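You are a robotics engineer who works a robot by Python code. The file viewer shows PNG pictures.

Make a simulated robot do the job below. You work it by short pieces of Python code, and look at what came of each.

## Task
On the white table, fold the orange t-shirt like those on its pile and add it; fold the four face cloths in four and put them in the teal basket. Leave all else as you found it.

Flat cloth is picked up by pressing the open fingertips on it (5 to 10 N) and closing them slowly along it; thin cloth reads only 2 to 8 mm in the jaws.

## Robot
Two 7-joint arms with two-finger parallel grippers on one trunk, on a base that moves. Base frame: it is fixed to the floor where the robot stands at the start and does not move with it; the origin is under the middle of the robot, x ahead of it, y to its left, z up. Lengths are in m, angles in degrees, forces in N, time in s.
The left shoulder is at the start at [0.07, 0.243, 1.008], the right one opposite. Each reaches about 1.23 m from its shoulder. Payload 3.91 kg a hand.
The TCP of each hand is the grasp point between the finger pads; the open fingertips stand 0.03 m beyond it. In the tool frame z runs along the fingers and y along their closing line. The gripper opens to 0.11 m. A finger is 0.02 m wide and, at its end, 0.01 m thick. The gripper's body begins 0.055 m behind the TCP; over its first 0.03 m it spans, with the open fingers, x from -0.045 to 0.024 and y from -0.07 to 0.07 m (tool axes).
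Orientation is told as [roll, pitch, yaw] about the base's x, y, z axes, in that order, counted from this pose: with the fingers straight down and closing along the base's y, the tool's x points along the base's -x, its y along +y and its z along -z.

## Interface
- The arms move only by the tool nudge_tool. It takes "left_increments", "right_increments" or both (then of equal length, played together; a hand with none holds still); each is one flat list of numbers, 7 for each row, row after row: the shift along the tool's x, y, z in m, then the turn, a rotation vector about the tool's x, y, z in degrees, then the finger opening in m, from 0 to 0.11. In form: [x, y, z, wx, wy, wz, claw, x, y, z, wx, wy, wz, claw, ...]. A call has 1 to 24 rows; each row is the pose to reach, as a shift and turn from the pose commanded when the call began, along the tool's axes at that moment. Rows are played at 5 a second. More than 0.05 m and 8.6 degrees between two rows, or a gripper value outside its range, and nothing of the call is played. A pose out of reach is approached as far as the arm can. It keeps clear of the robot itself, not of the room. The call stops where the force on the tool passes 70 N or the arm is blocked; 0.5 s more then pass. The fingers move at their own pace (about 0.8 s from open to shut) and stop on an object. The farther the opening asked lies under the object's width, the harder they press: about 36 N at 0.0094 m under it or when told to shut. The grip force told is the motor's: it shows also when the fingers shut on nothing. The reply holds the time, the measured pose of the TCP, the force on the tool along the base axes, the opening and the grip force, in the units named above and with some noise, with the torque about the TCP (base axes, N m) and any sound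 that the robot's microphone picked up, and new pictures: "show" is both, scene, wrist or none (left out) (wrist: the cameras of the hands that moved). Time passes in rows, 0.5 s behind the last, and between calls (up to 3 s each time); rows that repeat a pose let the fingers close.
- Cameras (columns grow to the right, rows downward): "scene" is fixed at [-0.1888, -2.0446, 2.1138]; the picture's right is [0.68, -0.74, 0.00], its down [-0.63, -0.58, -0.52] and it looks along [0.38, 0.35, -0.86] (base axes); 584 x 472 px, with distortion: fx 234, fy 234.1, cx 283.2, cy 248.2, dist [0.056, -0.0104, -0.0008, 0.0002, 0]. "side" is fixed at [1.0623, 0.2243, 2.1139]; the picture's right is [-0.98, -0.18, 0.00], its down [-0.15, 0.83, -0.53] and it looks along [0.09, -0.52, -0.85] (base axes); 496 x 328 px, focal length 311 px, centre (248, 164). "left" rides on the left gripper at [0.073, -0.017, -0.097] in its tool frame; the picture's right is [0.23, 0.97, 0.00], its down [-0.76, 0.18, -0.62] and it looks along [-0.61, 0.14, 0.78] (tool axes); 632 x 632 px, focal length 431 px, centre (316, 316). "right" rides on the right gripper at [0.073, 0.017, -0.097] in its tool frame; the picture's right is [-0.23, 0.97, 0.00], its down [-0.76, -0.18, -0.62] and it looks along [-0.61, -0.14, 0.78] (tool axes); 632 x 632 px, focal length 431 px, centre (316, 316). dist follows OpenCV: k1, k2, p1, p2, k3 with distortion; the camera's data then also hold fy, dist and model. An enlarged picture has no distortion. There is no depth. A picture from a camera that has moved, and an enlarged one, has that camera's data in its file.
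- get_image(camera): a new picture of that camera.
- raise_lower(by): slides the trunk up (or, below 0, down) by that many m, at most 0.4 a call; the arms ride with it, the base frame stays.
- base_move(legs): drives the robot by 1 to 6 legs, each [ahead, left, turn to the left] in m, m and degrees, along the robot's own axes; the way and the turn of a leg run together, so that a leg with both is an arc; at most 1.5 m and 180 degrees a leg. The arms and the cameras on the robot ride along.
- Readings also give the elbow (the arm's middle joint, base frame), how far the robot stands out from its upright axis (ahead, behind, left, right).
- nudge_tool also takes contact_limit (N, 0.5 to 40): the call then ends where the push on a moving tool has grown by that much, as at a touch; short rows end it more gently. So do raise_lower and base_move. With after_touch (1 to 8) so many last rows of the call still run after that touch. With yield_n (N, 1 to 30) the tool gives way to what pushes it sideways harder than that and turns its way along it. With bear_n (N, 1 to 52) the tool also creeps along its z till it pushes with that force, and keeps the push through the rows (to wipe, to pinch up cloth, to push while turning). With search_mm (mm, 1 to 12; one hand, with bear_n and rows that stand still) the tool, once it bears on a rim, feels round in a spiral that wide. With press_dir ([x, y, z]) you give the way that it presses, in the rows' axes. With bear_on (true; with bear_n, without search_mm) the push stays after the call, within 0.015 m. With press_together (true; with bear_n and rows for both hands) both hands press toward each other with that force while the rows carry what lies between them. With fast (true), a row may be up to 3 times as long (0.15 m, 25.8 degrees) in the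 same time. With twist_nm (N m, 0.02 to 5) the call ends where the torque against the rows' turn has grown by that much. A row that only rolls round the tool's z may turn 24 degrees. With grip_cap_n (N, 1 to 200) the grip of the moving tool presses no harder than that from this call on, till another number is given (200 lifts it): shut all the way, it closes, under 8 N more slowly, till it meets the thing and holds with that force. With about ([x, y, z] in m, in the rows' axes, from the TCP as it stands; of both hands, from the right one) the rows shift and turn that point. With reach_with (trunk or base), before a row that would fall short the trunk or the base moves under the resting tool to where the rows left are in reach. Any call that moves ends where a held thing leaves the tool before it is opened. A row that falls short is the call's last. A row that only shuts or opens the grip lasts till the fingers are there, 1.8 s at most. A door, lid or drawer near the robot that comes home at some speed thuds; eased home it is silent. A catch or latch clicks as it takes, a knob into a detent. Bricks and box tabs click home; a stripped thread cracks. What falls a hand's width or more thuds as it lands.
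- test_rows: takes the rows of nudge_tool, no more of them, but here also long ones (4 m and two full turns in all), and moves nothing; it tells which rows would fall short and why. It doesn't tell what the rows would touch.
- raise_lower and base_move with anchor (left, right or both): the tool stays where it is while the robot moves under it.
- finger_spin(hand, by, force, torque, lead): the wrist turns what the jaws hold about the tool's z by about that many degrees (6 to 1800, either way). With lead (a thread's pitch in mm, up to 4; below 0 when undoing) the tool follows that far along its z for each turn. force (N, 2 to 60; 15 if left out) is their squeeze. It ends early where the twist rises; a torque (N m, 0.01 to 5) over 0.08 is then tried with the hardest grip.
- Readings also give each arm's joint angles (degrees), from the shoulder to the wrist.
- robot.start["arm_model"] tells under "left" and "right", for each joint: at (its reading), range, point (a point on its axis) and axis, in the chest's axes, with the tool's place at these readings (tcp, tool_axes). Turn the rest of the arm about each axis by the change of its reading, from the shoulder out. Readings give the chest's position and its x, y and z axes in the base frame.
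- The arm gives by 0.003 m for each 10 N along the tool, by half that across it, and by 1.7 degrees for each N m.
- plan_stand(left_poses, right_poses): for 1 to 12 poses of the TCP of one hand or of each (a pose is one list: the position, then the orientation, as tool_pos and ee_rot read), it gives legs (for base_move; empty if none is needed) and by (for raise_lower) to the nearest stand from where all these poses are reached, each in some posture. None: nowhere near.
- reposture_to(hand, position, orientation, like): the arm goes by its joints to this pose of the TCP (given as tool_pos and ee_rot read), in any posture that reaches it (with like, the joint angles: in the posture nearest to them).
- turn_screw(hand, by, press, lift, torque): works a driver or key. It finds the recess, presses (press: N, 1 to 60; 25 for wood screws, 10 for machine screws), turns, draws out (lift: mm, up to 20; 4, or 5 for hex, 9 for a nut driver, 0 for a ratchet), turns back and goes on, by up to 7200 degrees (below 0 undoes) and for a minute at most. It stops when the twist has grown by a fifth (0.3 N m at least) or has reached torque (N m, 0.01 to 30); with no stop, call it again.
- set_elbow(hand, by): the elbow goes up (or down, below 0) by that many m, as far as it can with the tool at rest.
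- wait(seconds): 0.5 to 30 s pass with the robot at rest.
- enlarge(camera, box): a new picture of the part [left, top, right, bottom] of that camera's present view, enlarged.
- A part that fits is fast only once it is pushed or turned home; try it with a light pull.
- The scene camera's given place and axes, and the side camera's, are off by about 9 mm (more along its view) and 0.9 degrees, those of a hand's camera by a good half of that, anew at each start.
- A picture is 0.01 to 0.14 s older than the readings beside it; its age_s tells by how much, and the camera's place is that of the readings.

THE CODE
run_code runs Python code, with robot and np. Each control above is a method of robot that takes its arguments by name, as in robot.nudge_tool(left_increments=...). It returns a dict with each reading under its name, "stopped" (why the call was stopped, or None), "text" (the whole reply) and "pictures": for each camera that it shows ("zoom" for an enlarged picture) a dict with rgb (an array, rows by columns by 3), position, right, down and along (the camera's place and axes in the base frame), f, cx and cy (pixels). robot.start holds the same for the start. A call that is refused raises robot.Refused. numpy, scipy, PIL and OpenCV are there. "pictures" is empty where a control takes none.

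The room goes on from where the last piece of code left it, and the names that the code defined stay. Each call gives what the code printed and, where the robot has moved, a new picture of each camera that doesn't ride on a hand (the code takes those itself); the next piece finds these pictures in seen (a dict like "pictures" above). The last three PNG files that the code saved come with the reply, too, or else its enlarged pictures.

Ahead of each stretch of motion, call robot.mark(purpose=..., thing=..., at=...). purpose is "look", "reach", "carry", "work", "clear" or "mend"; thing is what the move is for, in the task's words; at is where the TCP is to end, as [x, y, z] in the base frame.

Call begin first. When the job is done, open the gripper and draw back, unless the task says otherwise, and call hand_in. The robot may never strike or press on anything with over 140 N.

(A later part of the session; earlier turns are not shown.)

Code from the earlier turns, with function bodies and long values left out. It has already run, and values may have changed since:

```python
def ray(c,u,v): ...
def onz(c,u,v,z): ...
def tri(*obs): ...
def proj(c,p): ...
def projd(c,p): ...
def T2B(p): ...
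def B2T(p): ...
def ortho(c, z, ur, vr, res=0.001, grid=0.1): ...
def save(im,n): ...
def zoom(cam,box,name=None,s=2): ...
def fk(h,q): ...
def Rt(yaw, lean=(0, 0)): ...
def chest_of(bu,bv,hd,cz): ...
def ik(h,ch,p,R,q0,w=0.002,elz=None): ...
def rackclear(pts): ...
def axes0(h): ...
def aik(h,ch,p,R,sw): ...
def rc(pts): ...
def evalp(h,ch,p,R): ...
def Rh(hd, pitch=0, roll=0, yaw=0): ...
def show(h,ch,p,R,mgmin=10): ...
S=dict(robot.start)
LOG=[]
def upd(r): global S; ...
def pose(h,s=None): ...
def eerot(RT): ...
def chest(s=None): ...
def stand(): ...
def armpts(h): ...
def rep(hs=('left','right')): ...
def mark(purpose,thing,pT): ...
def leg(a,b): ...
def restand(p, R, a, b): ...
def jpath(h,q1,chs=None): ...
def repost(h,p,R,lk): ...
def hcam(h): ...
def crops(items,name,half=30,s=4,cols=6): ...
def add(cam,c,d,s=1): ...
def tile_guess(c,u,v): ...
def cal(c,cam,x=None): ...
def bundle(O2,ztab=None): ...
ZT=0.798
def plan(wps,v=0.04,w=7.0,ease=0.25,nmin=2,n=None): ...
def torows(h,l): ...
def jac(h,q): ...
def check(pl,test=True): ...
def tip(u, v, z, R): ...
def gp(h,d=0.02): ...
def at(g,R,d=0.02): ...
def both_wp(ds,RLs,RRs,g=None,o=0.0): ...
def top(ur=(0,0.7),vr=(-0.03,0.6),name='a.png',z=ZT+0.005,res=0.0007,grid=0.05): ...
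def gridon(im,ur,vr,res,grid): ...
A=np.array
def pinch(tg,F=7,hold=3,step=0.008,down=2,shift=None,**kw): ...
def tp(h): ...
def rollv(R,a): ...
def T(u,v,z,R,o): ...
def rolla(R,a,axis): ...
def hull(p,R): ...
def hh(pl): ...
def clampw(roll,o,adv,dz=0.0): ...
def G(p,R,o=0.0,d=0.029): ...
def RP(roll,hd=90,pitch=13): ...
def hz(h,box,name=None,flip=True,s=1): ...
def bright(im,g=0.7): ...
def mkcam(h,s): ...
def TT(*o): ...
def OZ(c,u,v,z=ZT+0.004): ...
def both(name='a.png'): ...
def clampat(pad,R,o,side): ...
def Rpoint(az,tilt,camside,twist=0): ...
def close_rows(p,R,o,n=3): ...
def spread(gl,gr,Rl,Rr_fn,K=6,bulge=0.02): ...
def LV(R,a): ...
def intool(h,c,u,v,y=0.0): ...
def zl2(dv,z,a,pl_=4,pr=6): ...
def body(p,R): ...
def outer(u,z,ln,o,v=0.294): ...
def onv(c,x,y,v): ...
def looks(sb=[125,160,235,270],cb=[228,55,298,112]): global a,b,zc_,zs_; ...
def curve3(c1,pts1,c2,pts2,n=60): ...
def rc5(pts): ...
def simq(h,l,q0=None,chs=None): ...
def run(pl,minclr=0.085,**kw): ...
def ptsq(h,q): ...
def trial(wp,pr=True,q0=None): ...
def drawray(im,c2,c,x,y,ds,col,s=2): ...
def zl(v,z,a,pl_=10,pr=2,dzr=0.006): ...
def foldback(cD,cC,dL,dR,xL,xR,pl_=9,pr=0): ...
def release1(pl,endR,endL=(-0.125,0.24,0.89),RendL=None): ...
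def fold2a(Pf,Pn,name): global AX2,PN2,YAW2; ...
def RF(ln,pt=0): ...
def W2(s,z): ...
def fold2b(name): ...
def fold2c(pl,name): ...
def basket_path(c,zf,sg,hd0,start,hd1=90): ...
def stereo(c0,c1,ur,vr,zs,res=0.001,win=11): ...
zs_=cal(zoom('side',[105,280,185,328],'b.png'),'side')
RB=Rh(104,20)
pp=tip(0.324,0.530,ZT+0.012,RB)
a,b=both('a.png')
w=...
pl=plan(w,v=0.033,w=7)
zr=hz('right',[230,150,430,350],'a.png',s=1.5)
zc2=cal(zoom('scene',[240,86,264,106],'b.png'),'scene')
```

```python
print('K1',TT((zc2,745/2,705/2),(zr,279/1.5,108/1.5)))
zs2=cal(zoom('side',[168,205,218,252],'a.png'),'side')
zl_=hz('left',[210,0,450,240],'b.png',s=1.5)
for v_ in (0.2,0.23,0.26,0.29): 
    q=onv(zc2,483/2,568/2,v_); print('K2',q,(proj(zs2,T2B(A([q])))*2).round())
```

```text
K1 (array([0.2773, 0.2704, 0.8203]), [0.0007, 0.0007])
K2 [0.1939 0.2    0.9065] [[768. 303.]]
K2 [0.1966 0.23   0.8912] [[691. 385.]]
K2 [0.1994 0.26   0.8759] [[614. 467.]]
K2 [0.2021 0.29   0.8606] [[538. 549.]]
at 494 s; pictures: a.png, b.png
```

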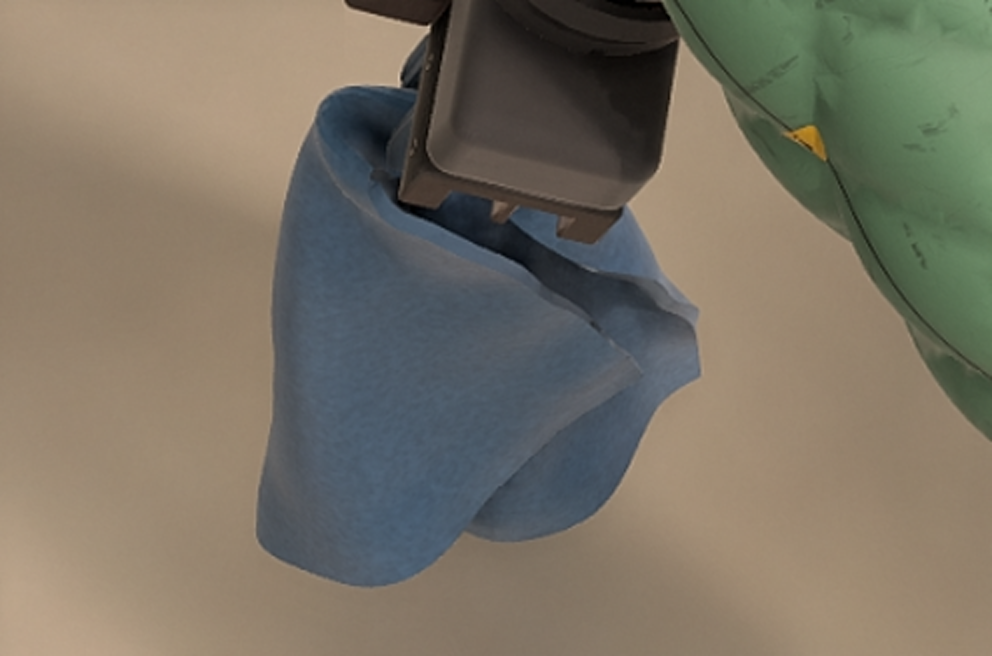

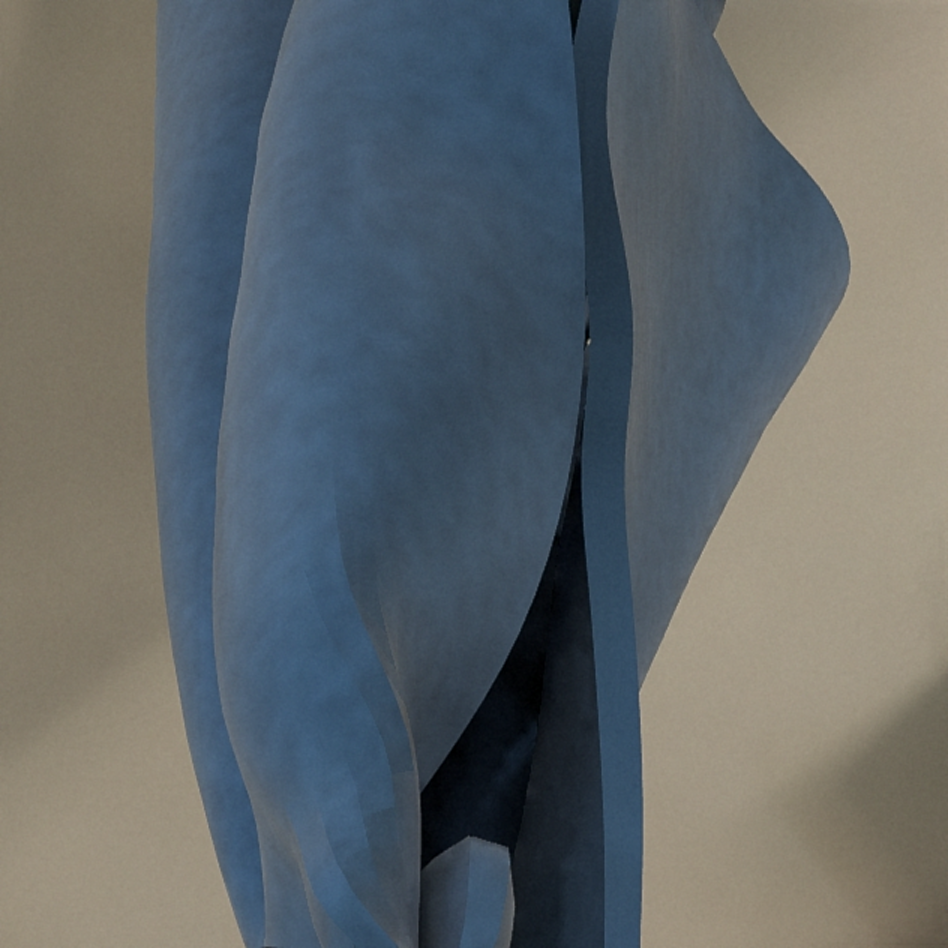

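```python
print('K2',TT((zc2,483/2,568/2),(zs2,700/2,377/2)))
print('bottom',curve3(zc2,A([(474,540),(455,512),(432,488),(412,462)])/2,zs2,A([(700,377),(662,403),(640,440),(620,485),(598,516),(545,540),(470,532)])/2))
print('up',curve3(zc2,A([(480,520),(470,480),(452,435)])/2,zs2,A([(700,377),(697,325),(670,305),(640,282),(590,268)])/2))
print('lobe',curve3(zc2,A([(500,510),(540,570),(585,612),(660,650)])/2,zr,A([(279,108),(420,175),(540,240),(640,330),(662,520),(640,720)])/1.5))
print('SW',OZ(zs2,641/2,373/2,0.96),OZ(zs2,641/2,373/2,0.98),tp('left'))
```

```text
K2 (array([0.1963, 0.2268, 0.8928]), [0.0, 0.0])
bottom [(array([0.1951, 0.2325, 0.8982]), 0.0), (array([0.1924, 0.2543, 0.8957]), 0.0), (array([0.1871, 0.2639, 0.8984]), 0.0), (array([0.1832, 0.2752, 0.9009]), 0.0002)]
up [(array([0.1968, 0.2247, 0.9075]), 0.0), (array([0.1952, 0.2245, 0.9191]), 0.0), (array([0.1916, 0.226 , 0.9314]), 0.0)]
lobe [(array([0.2049, 0.2431, 0.9005]), 0.0001), (array([0.2143, 0.2369, 0.8853]), 0.0), (array([0.2261, 0.2312, 0.8745]), 0.0001), (array([0.2473, 0.227 , 0.8633]), 0.0)]
SW [0.1849 0.2487 0.96  ] [0.1775 0.2518 0.98  ] [0.2093 0.2659 1.1217]
at 494 s; pictures: none, as the robot has not moved
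```

```python
gl=A([0.225,0.295,1.128]); K=gl+A([0.018,-0.037,-0.229]); RR=Rh(147,76)
g=K+A([0,0,0.012])-RR[:,2]*0.05
w={'left':[G((0.217,0.28,1.127),Rh(62,26)),G(gl,Rh(85,26))],'right':[G(g-RR[:,2]*0.07+A([0,0,0.0]),Rh(151,66),0.03),G(g,RR,0.024)]}
pl=plan(w,v=0.028,w=6); check(pl); print(hh(pl).min(),min(body(p,R)[:,2].min() for p,R,o in pl['right']))
mark('reach','blue face cloth',pl['right'][-1][0]); run(pl); rep()
looks([160,185,230,255],[236,78,276,111])
```

```text
left 10 rows; qend [  41.    9.  -35.  106.    8. -122.   62.] margin [104.  32. 112.  30. 136.  -7. 110.] err 0.000 el end [-0.18  0.14  1.02] el zmin 1.02 umax -0.18 clr 0.29
right 10 rows; qend [ 28.  25. -36.  82. 108. -65. -80.] margin [ 94.  48. 105.  60.  56.  33.  92.] err 0.000 el end [ 0.38 -0.38  0.98] el zmin 0.98 umax 0.49 
every row is in reach
0.159 0.8572874874041275
left p [0.2235 0.2829 1.1541] z [ 0.04  0.44 -0.9 ] y [-1.    0.09 -0.  ] open 0.0081 grip 28.7 F [-0.2  0.8 -0.4] q [  54.   22.  -53.  107.   31. -116.   82.] el [-0.24  0.25  1.12] clr 0.22
right p [0.3069 0.2158 0.9302] z [-0.81  0.53 -0.24] y [-0.54 -0.84 -0.  ] open 0.0239 grip 0.0 F [-1.1  2.   0.8] q [ 28.  25. -36.  84. 108. -65. -80.] el [ 0.38 -0.38  0.98] 
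t 496.1 stopped None stand [-0.177 -0.397 55.6  ] chest z 1.4085 []
at 497 s; pictures: scene, side, a.png, b.png, c.png
```

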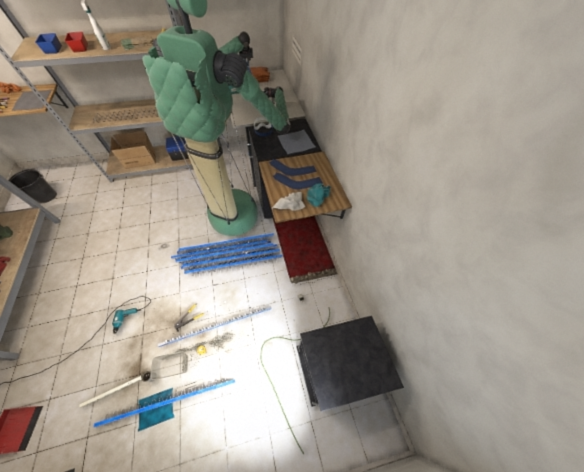

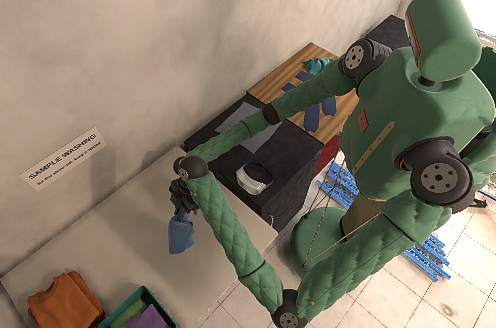

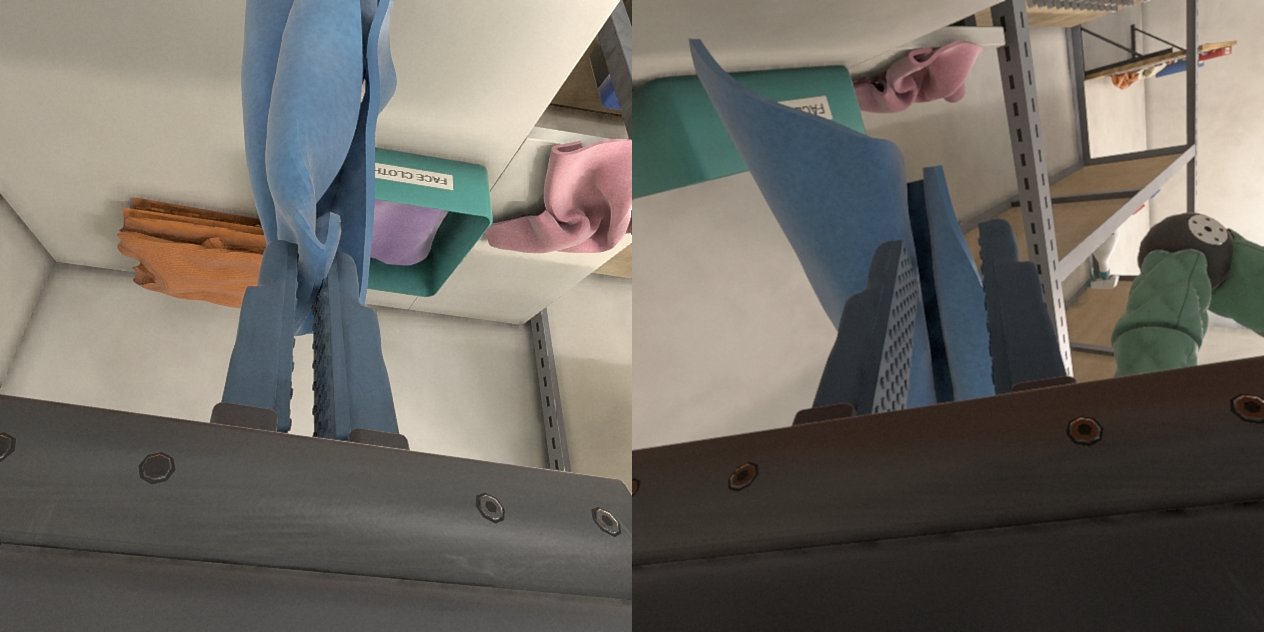

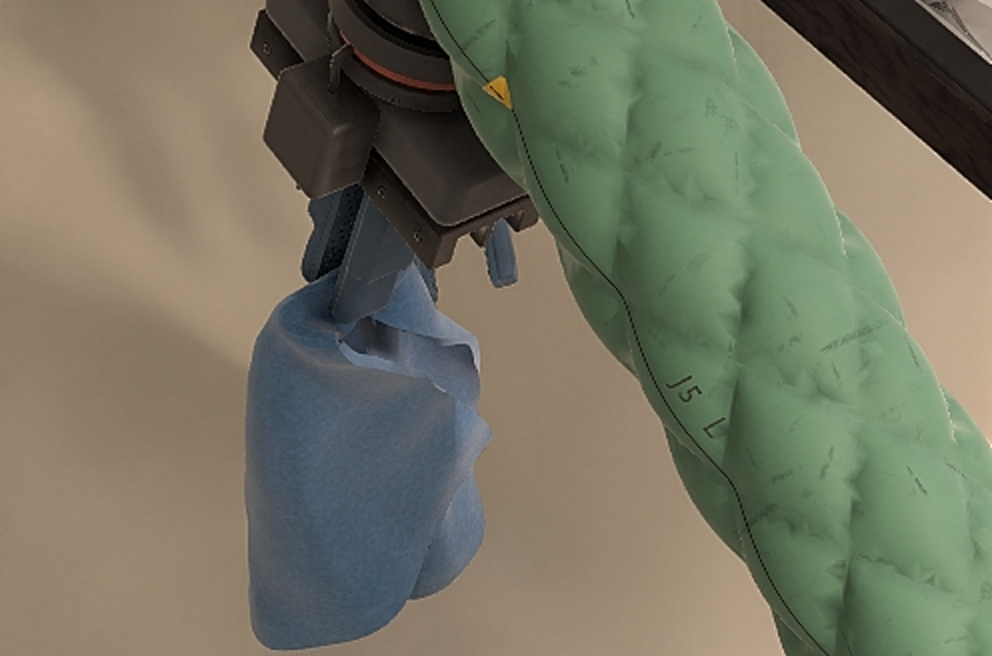

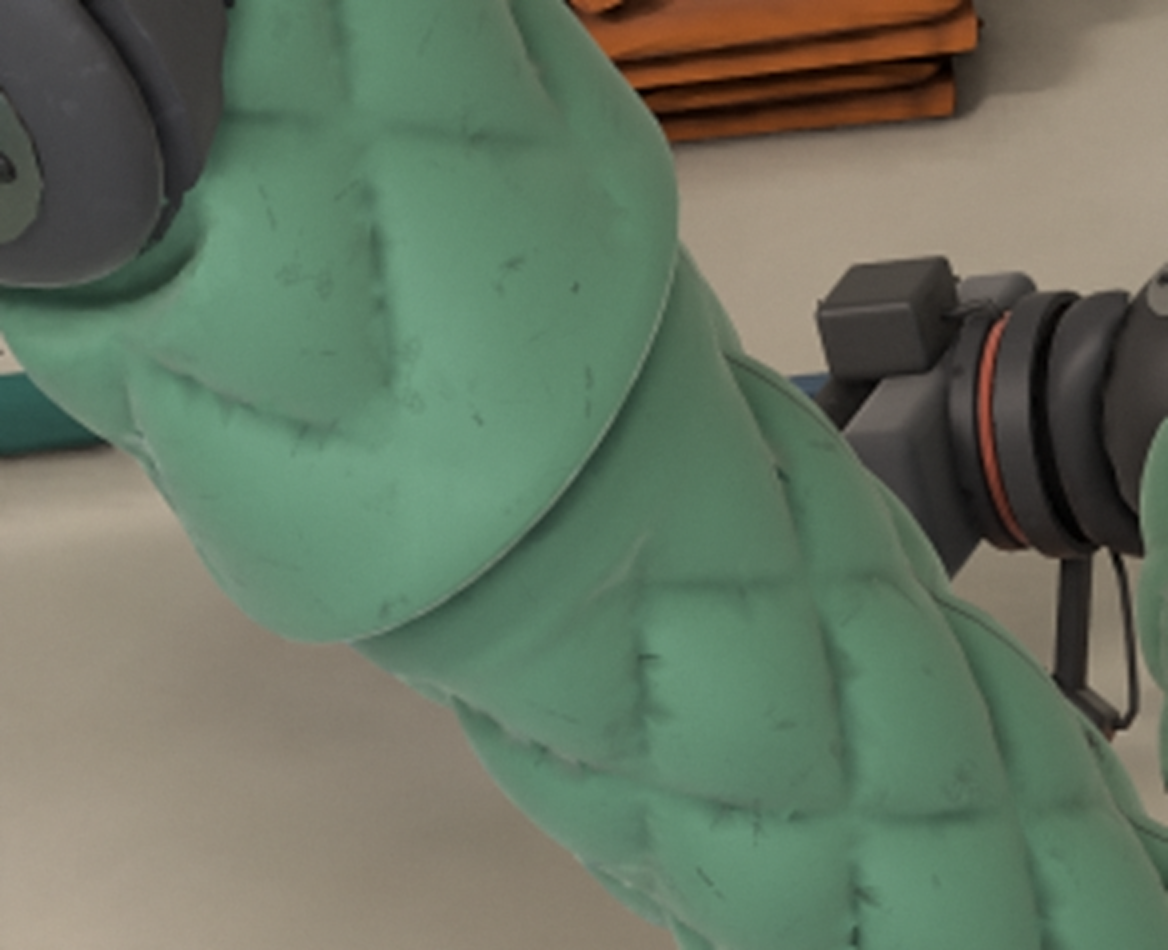

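```python
zr=hz('right',[240,130,400,290],'a.png',s=1.5)
zs2=cal(zoom('side',[183,215,207,239],'b.png'),'side')
K,e=TT((b,932-632,168),(zs_,492/2,435/2)); p,R=pose('right'); print(K,e,R.T@(K-p))
```

```text
[0.2351 0.2649 0.8996] [0.0019, 0.0019] [ 0.0088 -0.002   0.0918]
at 497 s; pictures: a.png, b.png
```

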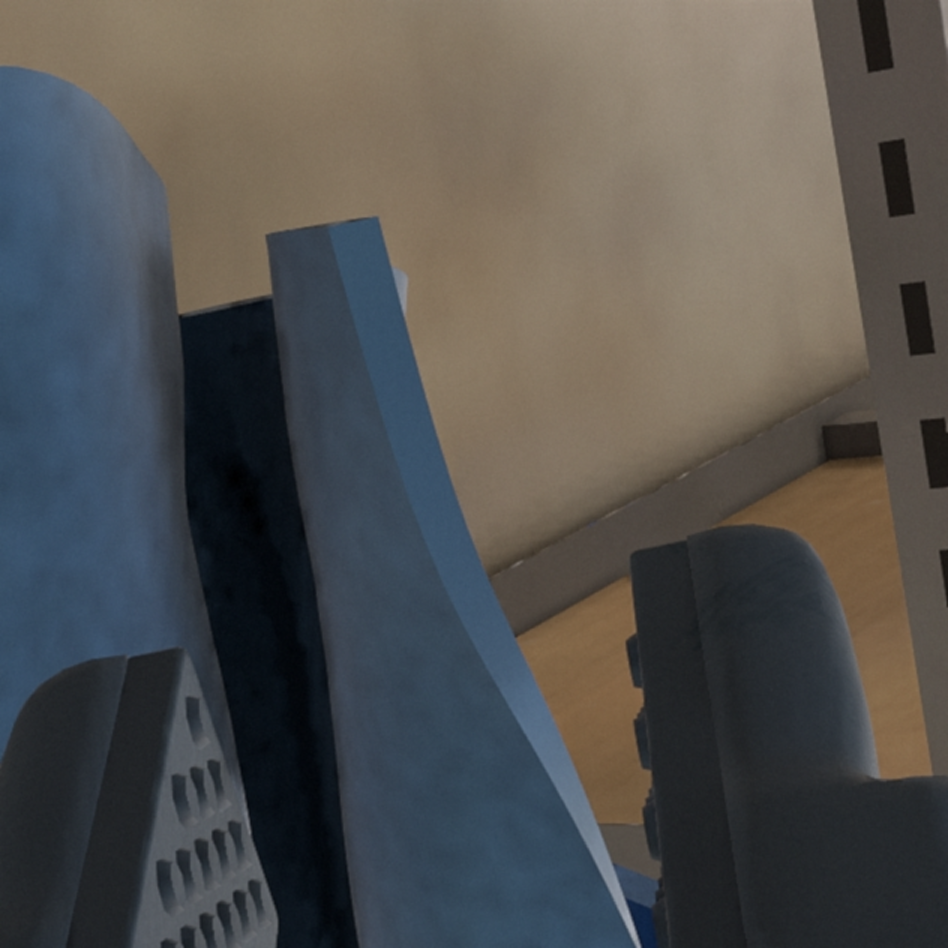

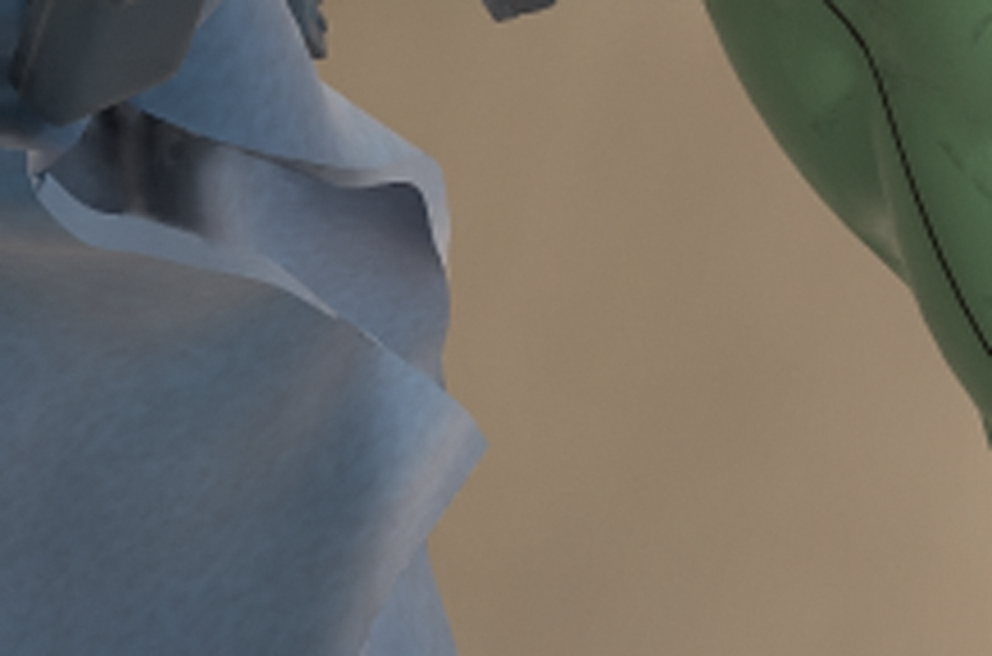

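```python
def ondepth(c,x,y,dep):
    o,d=ray(c,x,y); return B2T(o+d/(d@A(c['along']))*dep)
Kp=gl+A([0.018,-0.037,-0.229]); print('pred',R.T@(Kp-p),(proj(zs2,T2B(A([Kp])))*2).round(),(proj(zr,T2B(A([Kp])))*1.5).round())
for dep in (0.17,0.18,0.19,0.2):
    q=ondepth(zr,355/1.5,221/1.5,dep); print(dep,q.round(4),(R.T@(q-p)).round(4),(proj(zs2,T2B(A([q])))*2).round())
print(TT((zr,355/1.5,221/1.5),(zs2,450/2,297/2)))
```

```text
pred [ 0.0119 -0.0006  0.0818] [[472. 383.]] [[387. 215.]]
0.17 [0.2547 0.2514 0.8979] [ 0.0162 -0.0014  0.0691] [[457. 304.]]
0.18 [0.2465 0.2581 0.8987] [ 0.0129 -0.0026  0.0791] [[457. 369.]]
0.19 [0.2384 0.2648 0.8995] [ 0.0096 -0.0038  0.0891] [[457. 434.]]
0.2 [0.2303 0.2716 0.9002] [ 0.0064 -0.005   0.0991] [[457. 500.]]
(array([0.2561, 0.2509, 0.8979]), [0.0006, 0.0006])
at 497 s; pictures: none, as the robot has not moved
```

```python
p1=p+R@A([0.002,0.0,0.067])
pl=plan({'right':[(p1,RR,0.023)]},v=0.02); print(hh(pl).min())
mark('reach','blue face cloth',p1); run(pl); rep(['right'])
a,b=both('a.png'); zr3=hz('right',[240,170,400,330],'b.png',s=1.5); zs2=cal(zoom('side',[173,208,217,246],'c.png'),'side')
```

```text
0.139
right p [0.252  0.252  0.9121] z [-0.81  0.53 -0.24] y [-0.54 -0.84 -0.  ] open 0.0239 grip 0.0 F [-1.4  1.7  0.8] q [ 28.  20. -38.  82. 104. -62. -79.] el [ 0.35 -0.35  0.97] 
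t 498.1 stopped None stand [-0.177 -0.397 55.6  ] chest z 1.4085 []
at 499 s; pictures: scene, side, a.png, b.png, c.png
```

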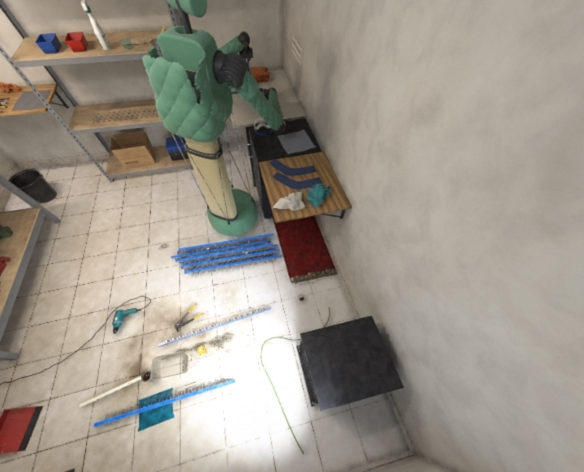

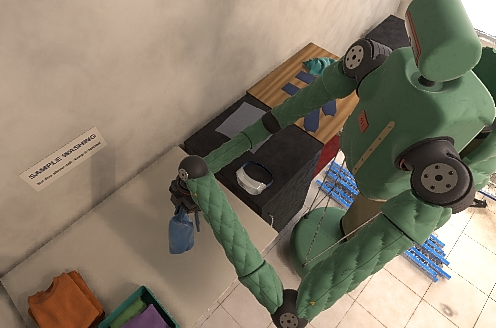

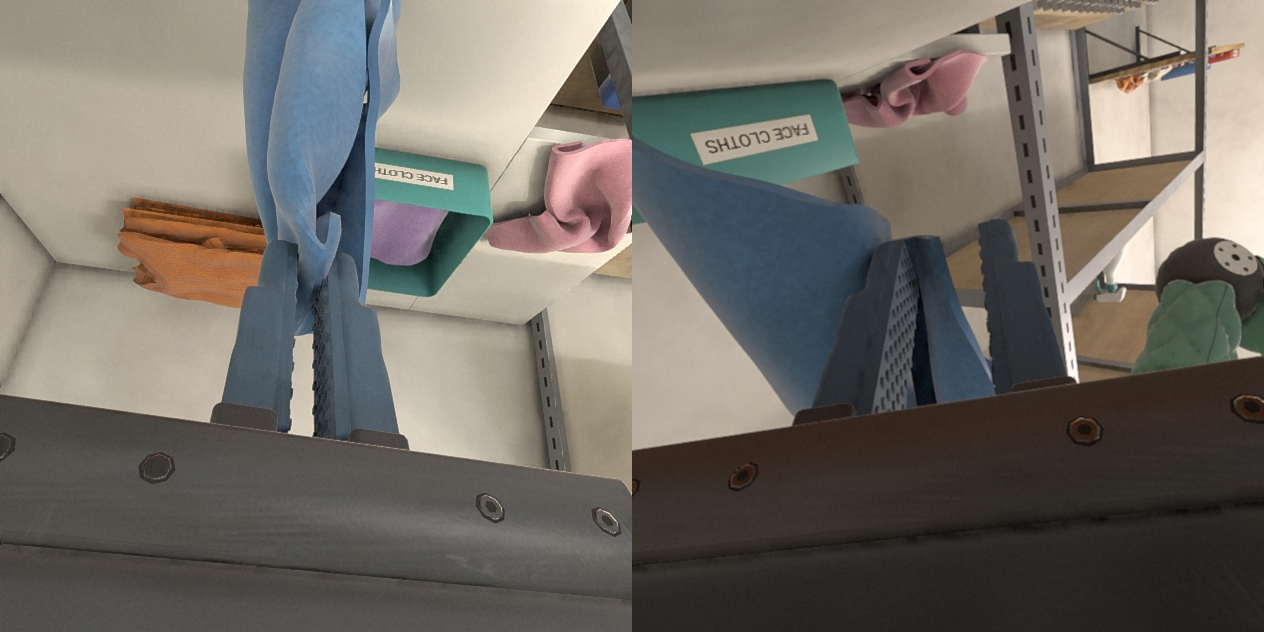

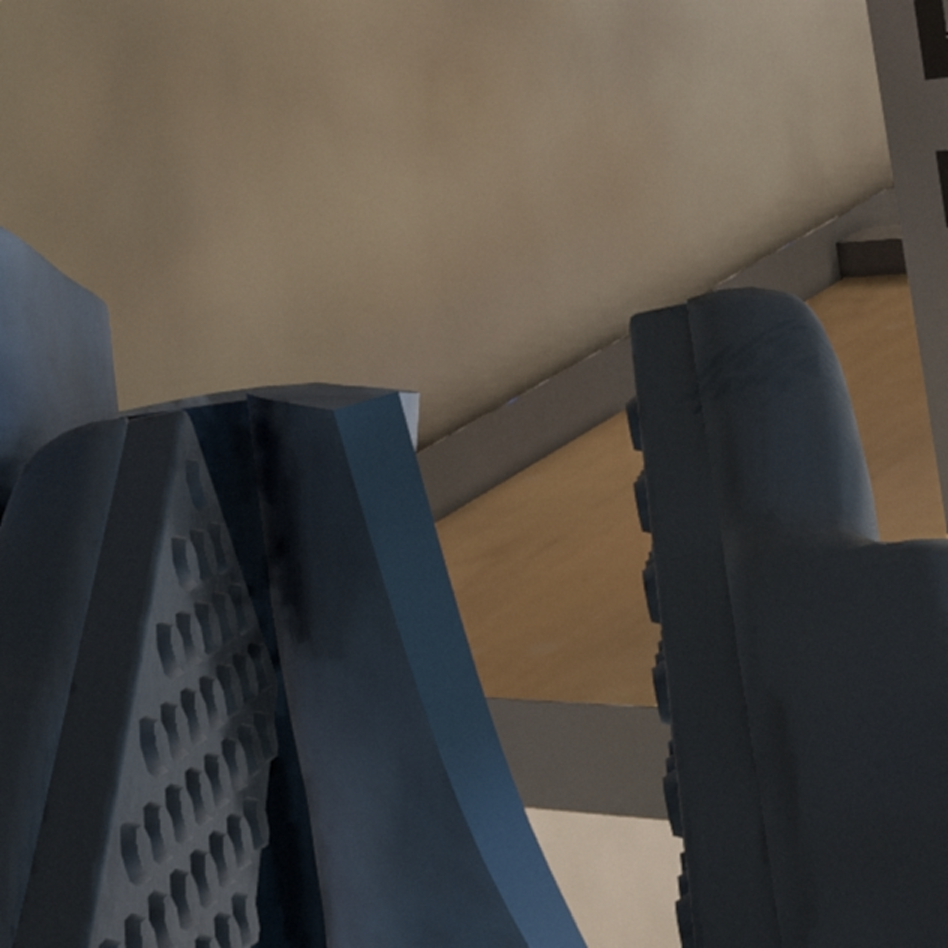

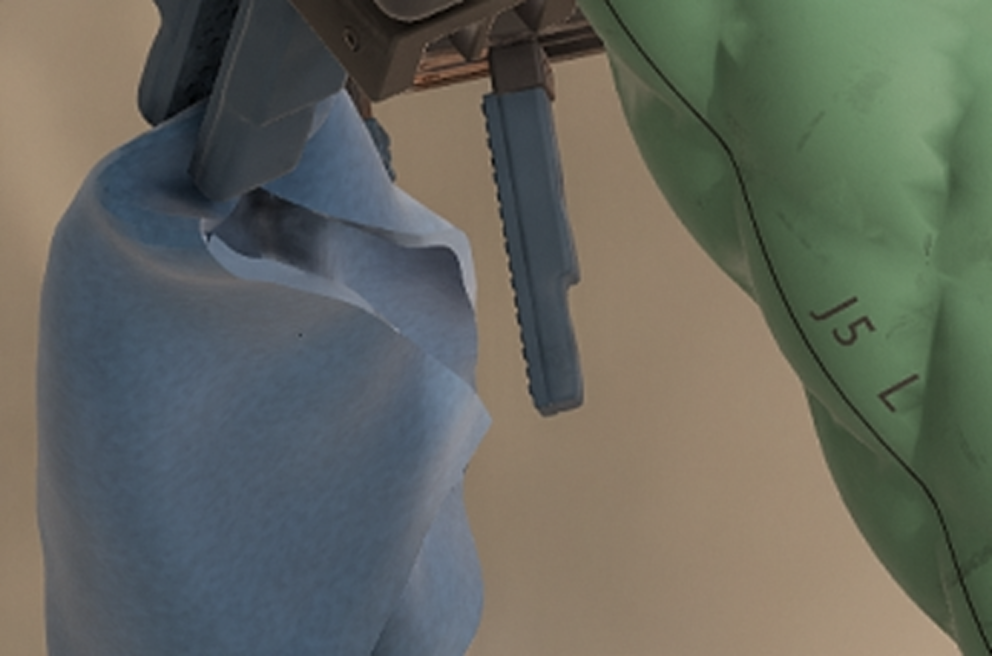

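```python
p2=p1+R@A([0.001,0.002,0.014])
run({'right':[(p1+(p2-p1)*0.6,RR,0.022),(p2,RR,0.021),(p2,RR,0.012),(p2,RR,0.0),(p2,RR,0.0),(p2,RR,0.0),(p2,RR,0.0)]}); rep(['right'])
a,b=both('a.png'); zr3=hz('right',[240,170,400,330],'b.png',s=1.5)
```

```text
right p [0.2409 0.2565 0.9074] z [-0.81  0.53 -0.25] y [-0.54 -0.84  0.  ] open 0.0037 grip 5.6 F [-1.5  2.1  1. ] q [ 28.  20. -38.  81. 104. -62. -79.] el [ 0.35 -0.35  0.97] 
t 505.4 stopped None stand [-0.177 -0.397 55.6  ] chest z 1.4085 []
at 505 s; pictures: scene, side, a.png, b.png
```

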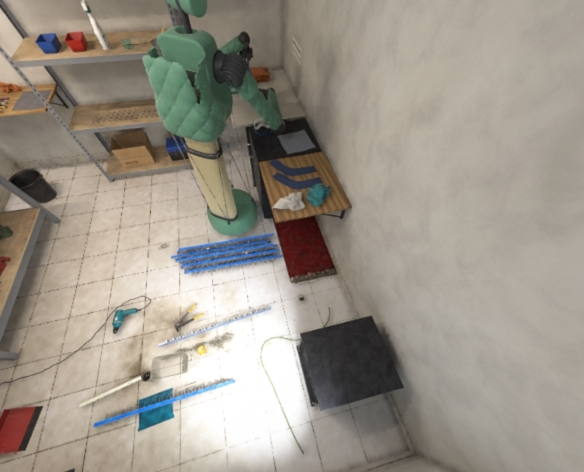

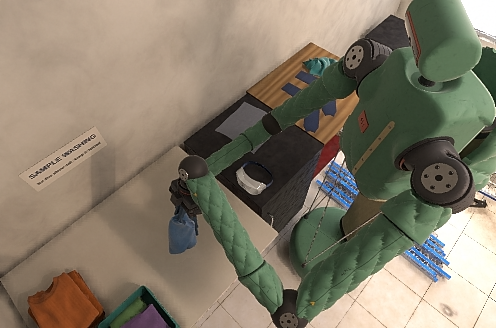

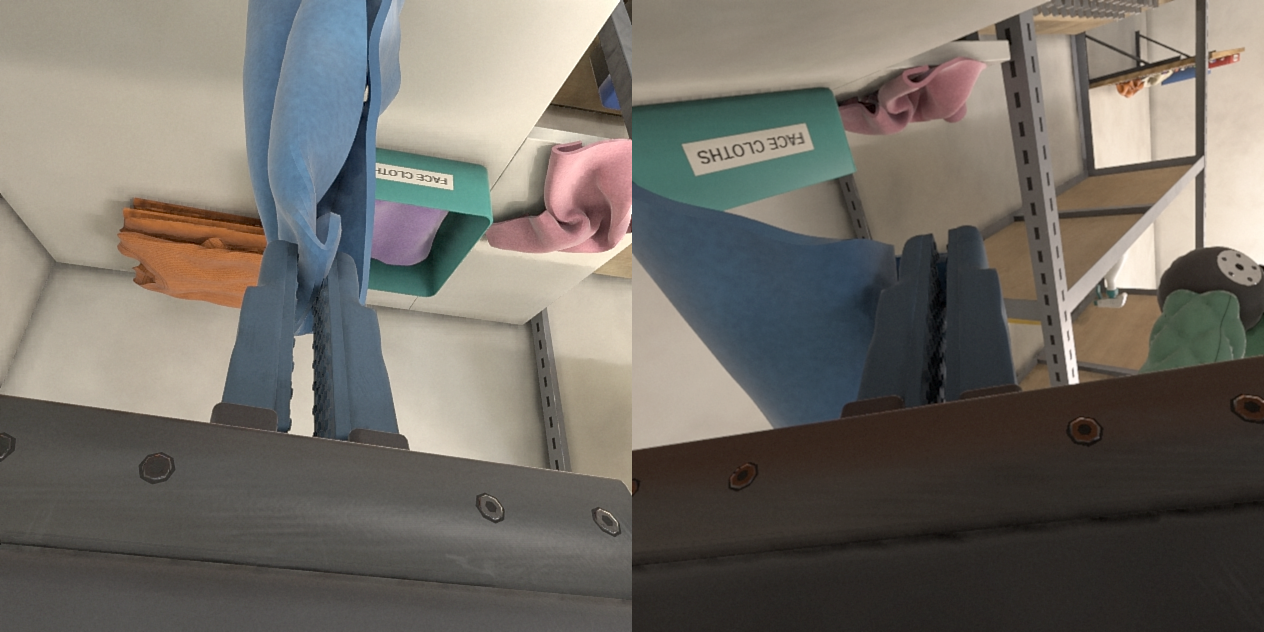

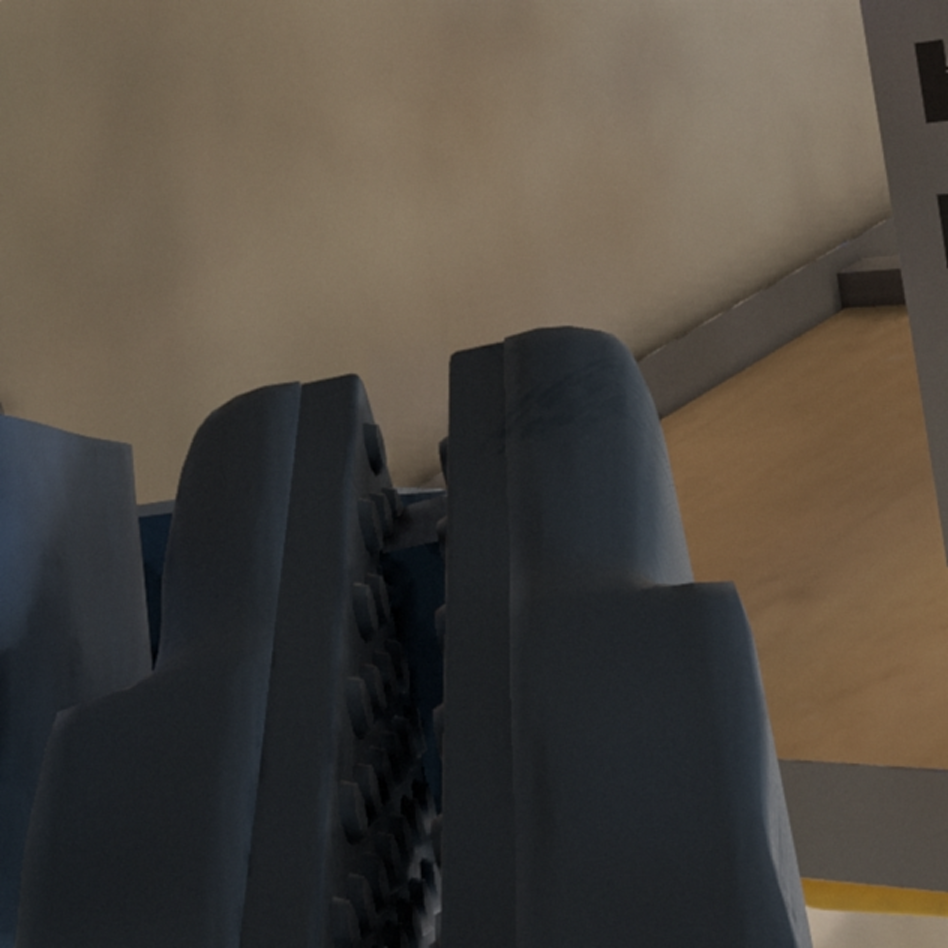

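```python
p3=p2+R@A([-0.005,-0.001,0.014])
run({'right':[(p2,RR,0.017),(p2+(p3-p2)*0.3,RR,0.017),(p2+(p3-p2)*0.7,RR,0.017),(p3,RR,0.017),(p3,RR,0.017),(p3,RR,0.0),(p3,RR,0.0),(p3,RR,0.0)]}); rep(['right'])
a,b=both('a.png'); zr3=hz('right',[240,170,400,330],'b.png',s=1.5)
```

```text
right p [0.2287 0.2656 0.9093] z [-0.82  0.53 -0.24] y [-0.54 -0.84  0.01] open 0.004 grip 3.5 F [-1.3  2.   0.8] q [ 28.  19. -39.  81. 104. -61. -79.] el [ 0.34 -0.34  0.97] 
t 512.1 stopped None stand [-0.177 -0.397 55.6  ] chest z 1.408 []
at 512 s; pictures: scene, side, a.png, b.png
```

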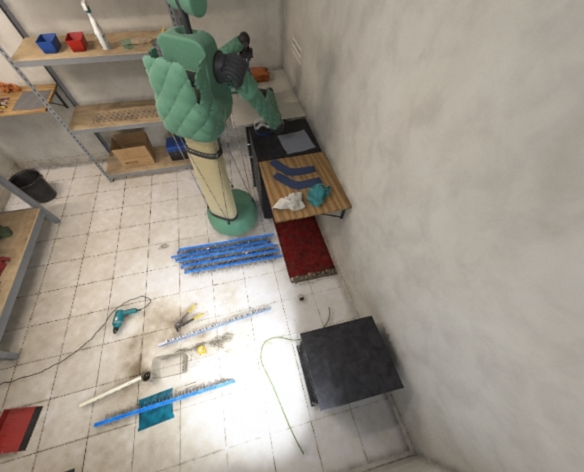

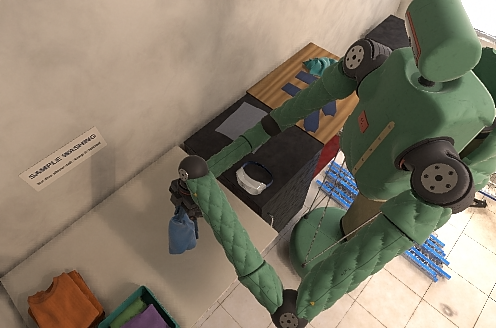

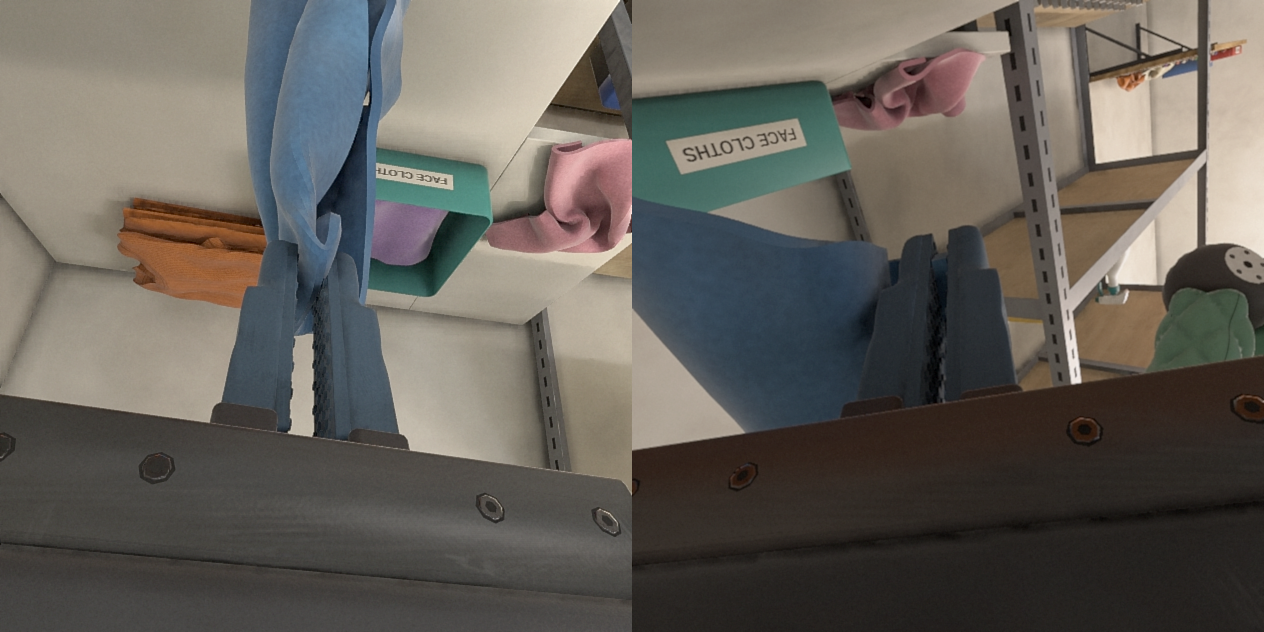

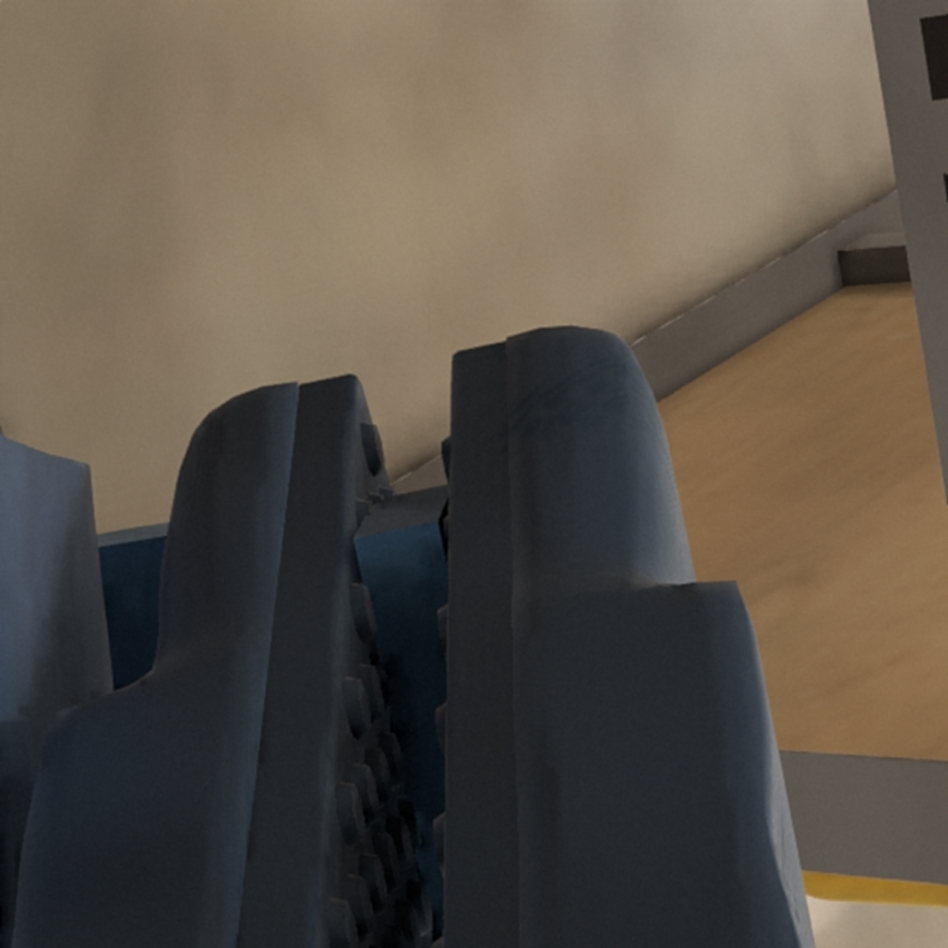

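```python
import inspect
rep()
looks()
```

```text
left p [0.2232 0.2834 1.1539] z [ 0.04  0.44 -0.9 ] y [-1.    0.09 -0.  ] open 0.0081 grip 28.8 F [-0.3  0.9 -0.6] q [  54.   22.  -53.  107.   31. -116.   82.] el [-0.24  0.25  1.12] clr 0.22
right p [0.2287 0.2656 0.9093] z [-0.82  0.53 -0.24] y [-0.54 -0.84  0.01] open 0.004 grip 3.5 F [-1.3  2.   0.8] q [ 28.  19. -39.  81. 104. -61. -79.] el [ 0.34 -0.34  0.97] 
t 512.1 stopped None stand [-0.177 -0.397 55.6  ] chest z 1.408 []
at 512 s; pictures: a.png, b.png, c.png
```

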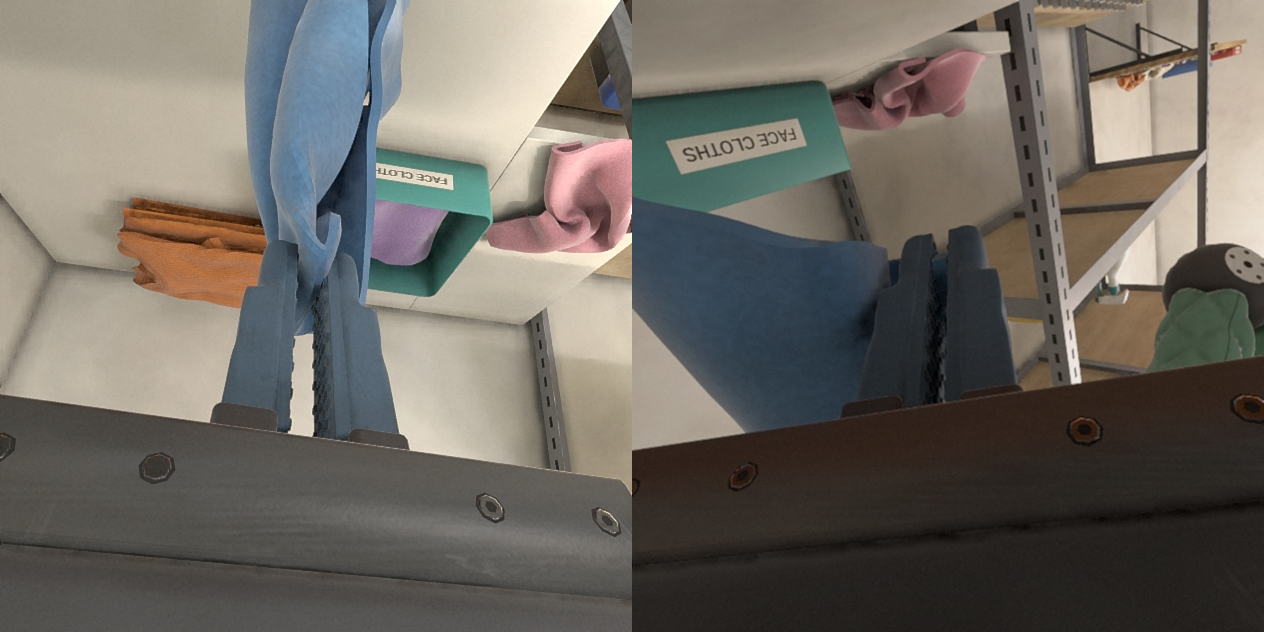

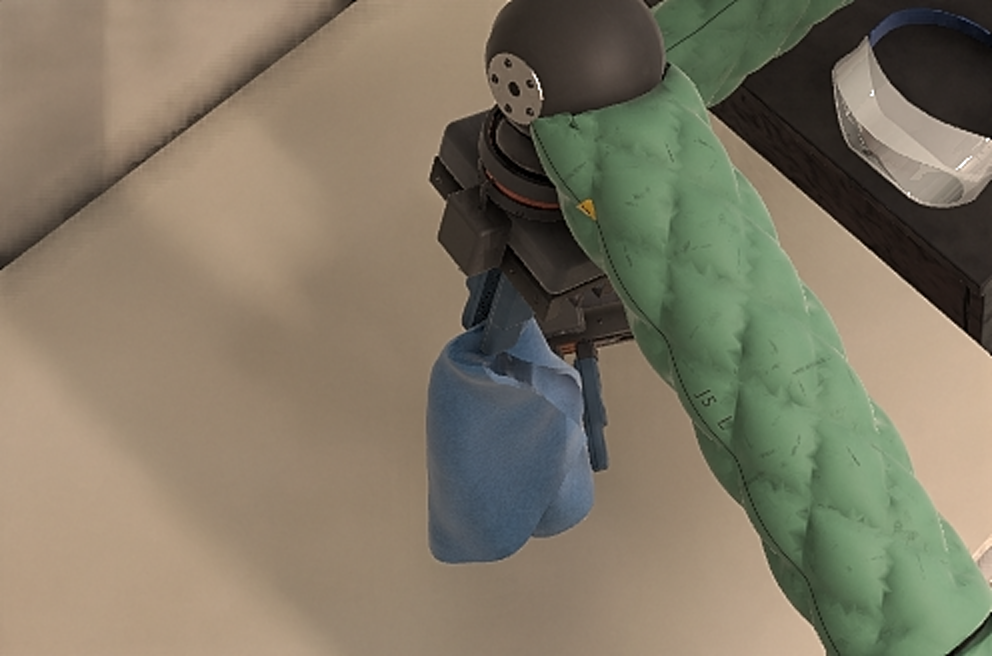

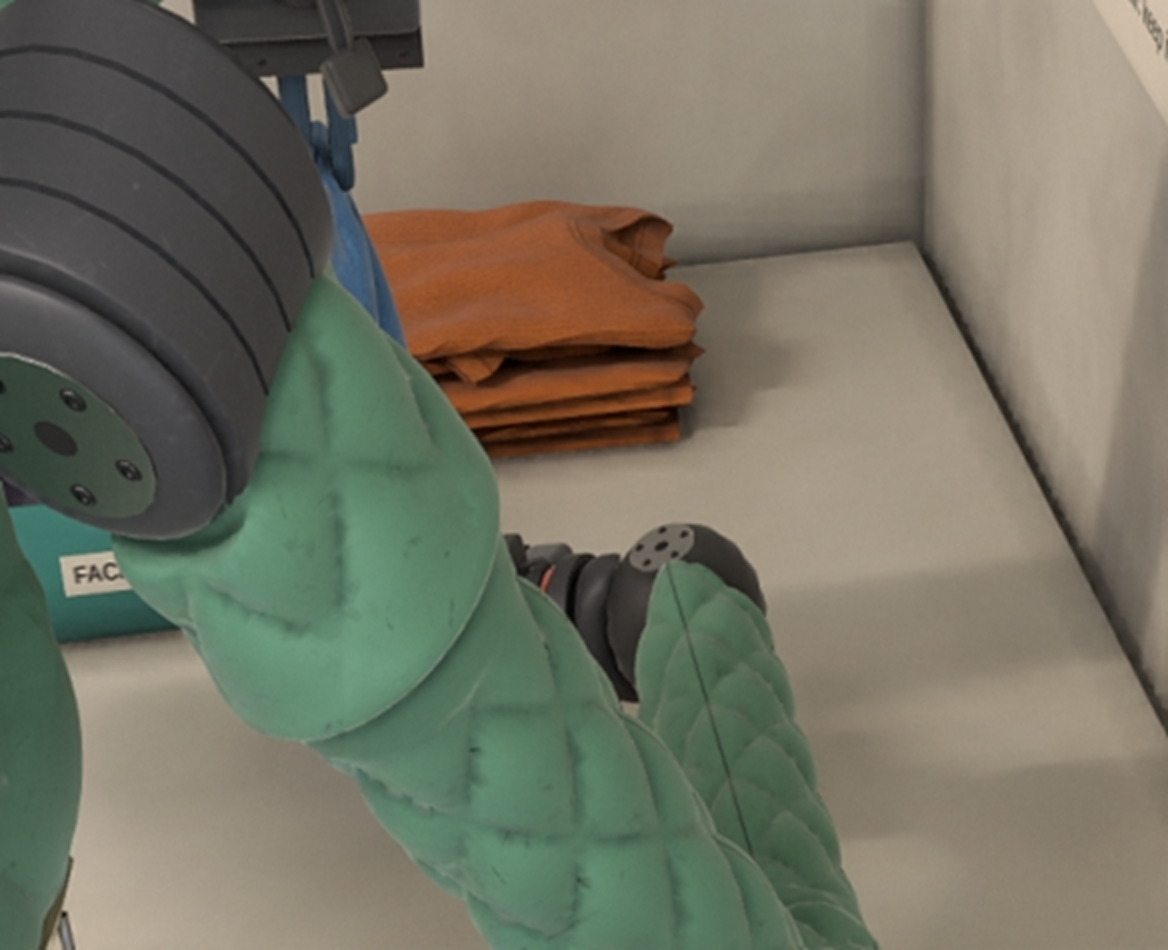

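```python
c1=hz('right',[200,180,400,420],'a.png',s=1.5)
c2=cal(zoom('side',[160,195,205,250],'b.png'),'side')
print(S['right_opening'],S['right_finger_force'])
for l in LOG[-4:]: print(l['t'],l['right_opening'],l['right_finger_force'],l['left_opening'])
```

```text
0.004 3.5
496.1 0.0239 0.0 0.0081
498.1 0.0239 0.0 0.0081
505.4 0.0037 5.6 0.0081
512.1 0.004 3.5 0.0081
at 512 s; pictures: a.png, b.png
```

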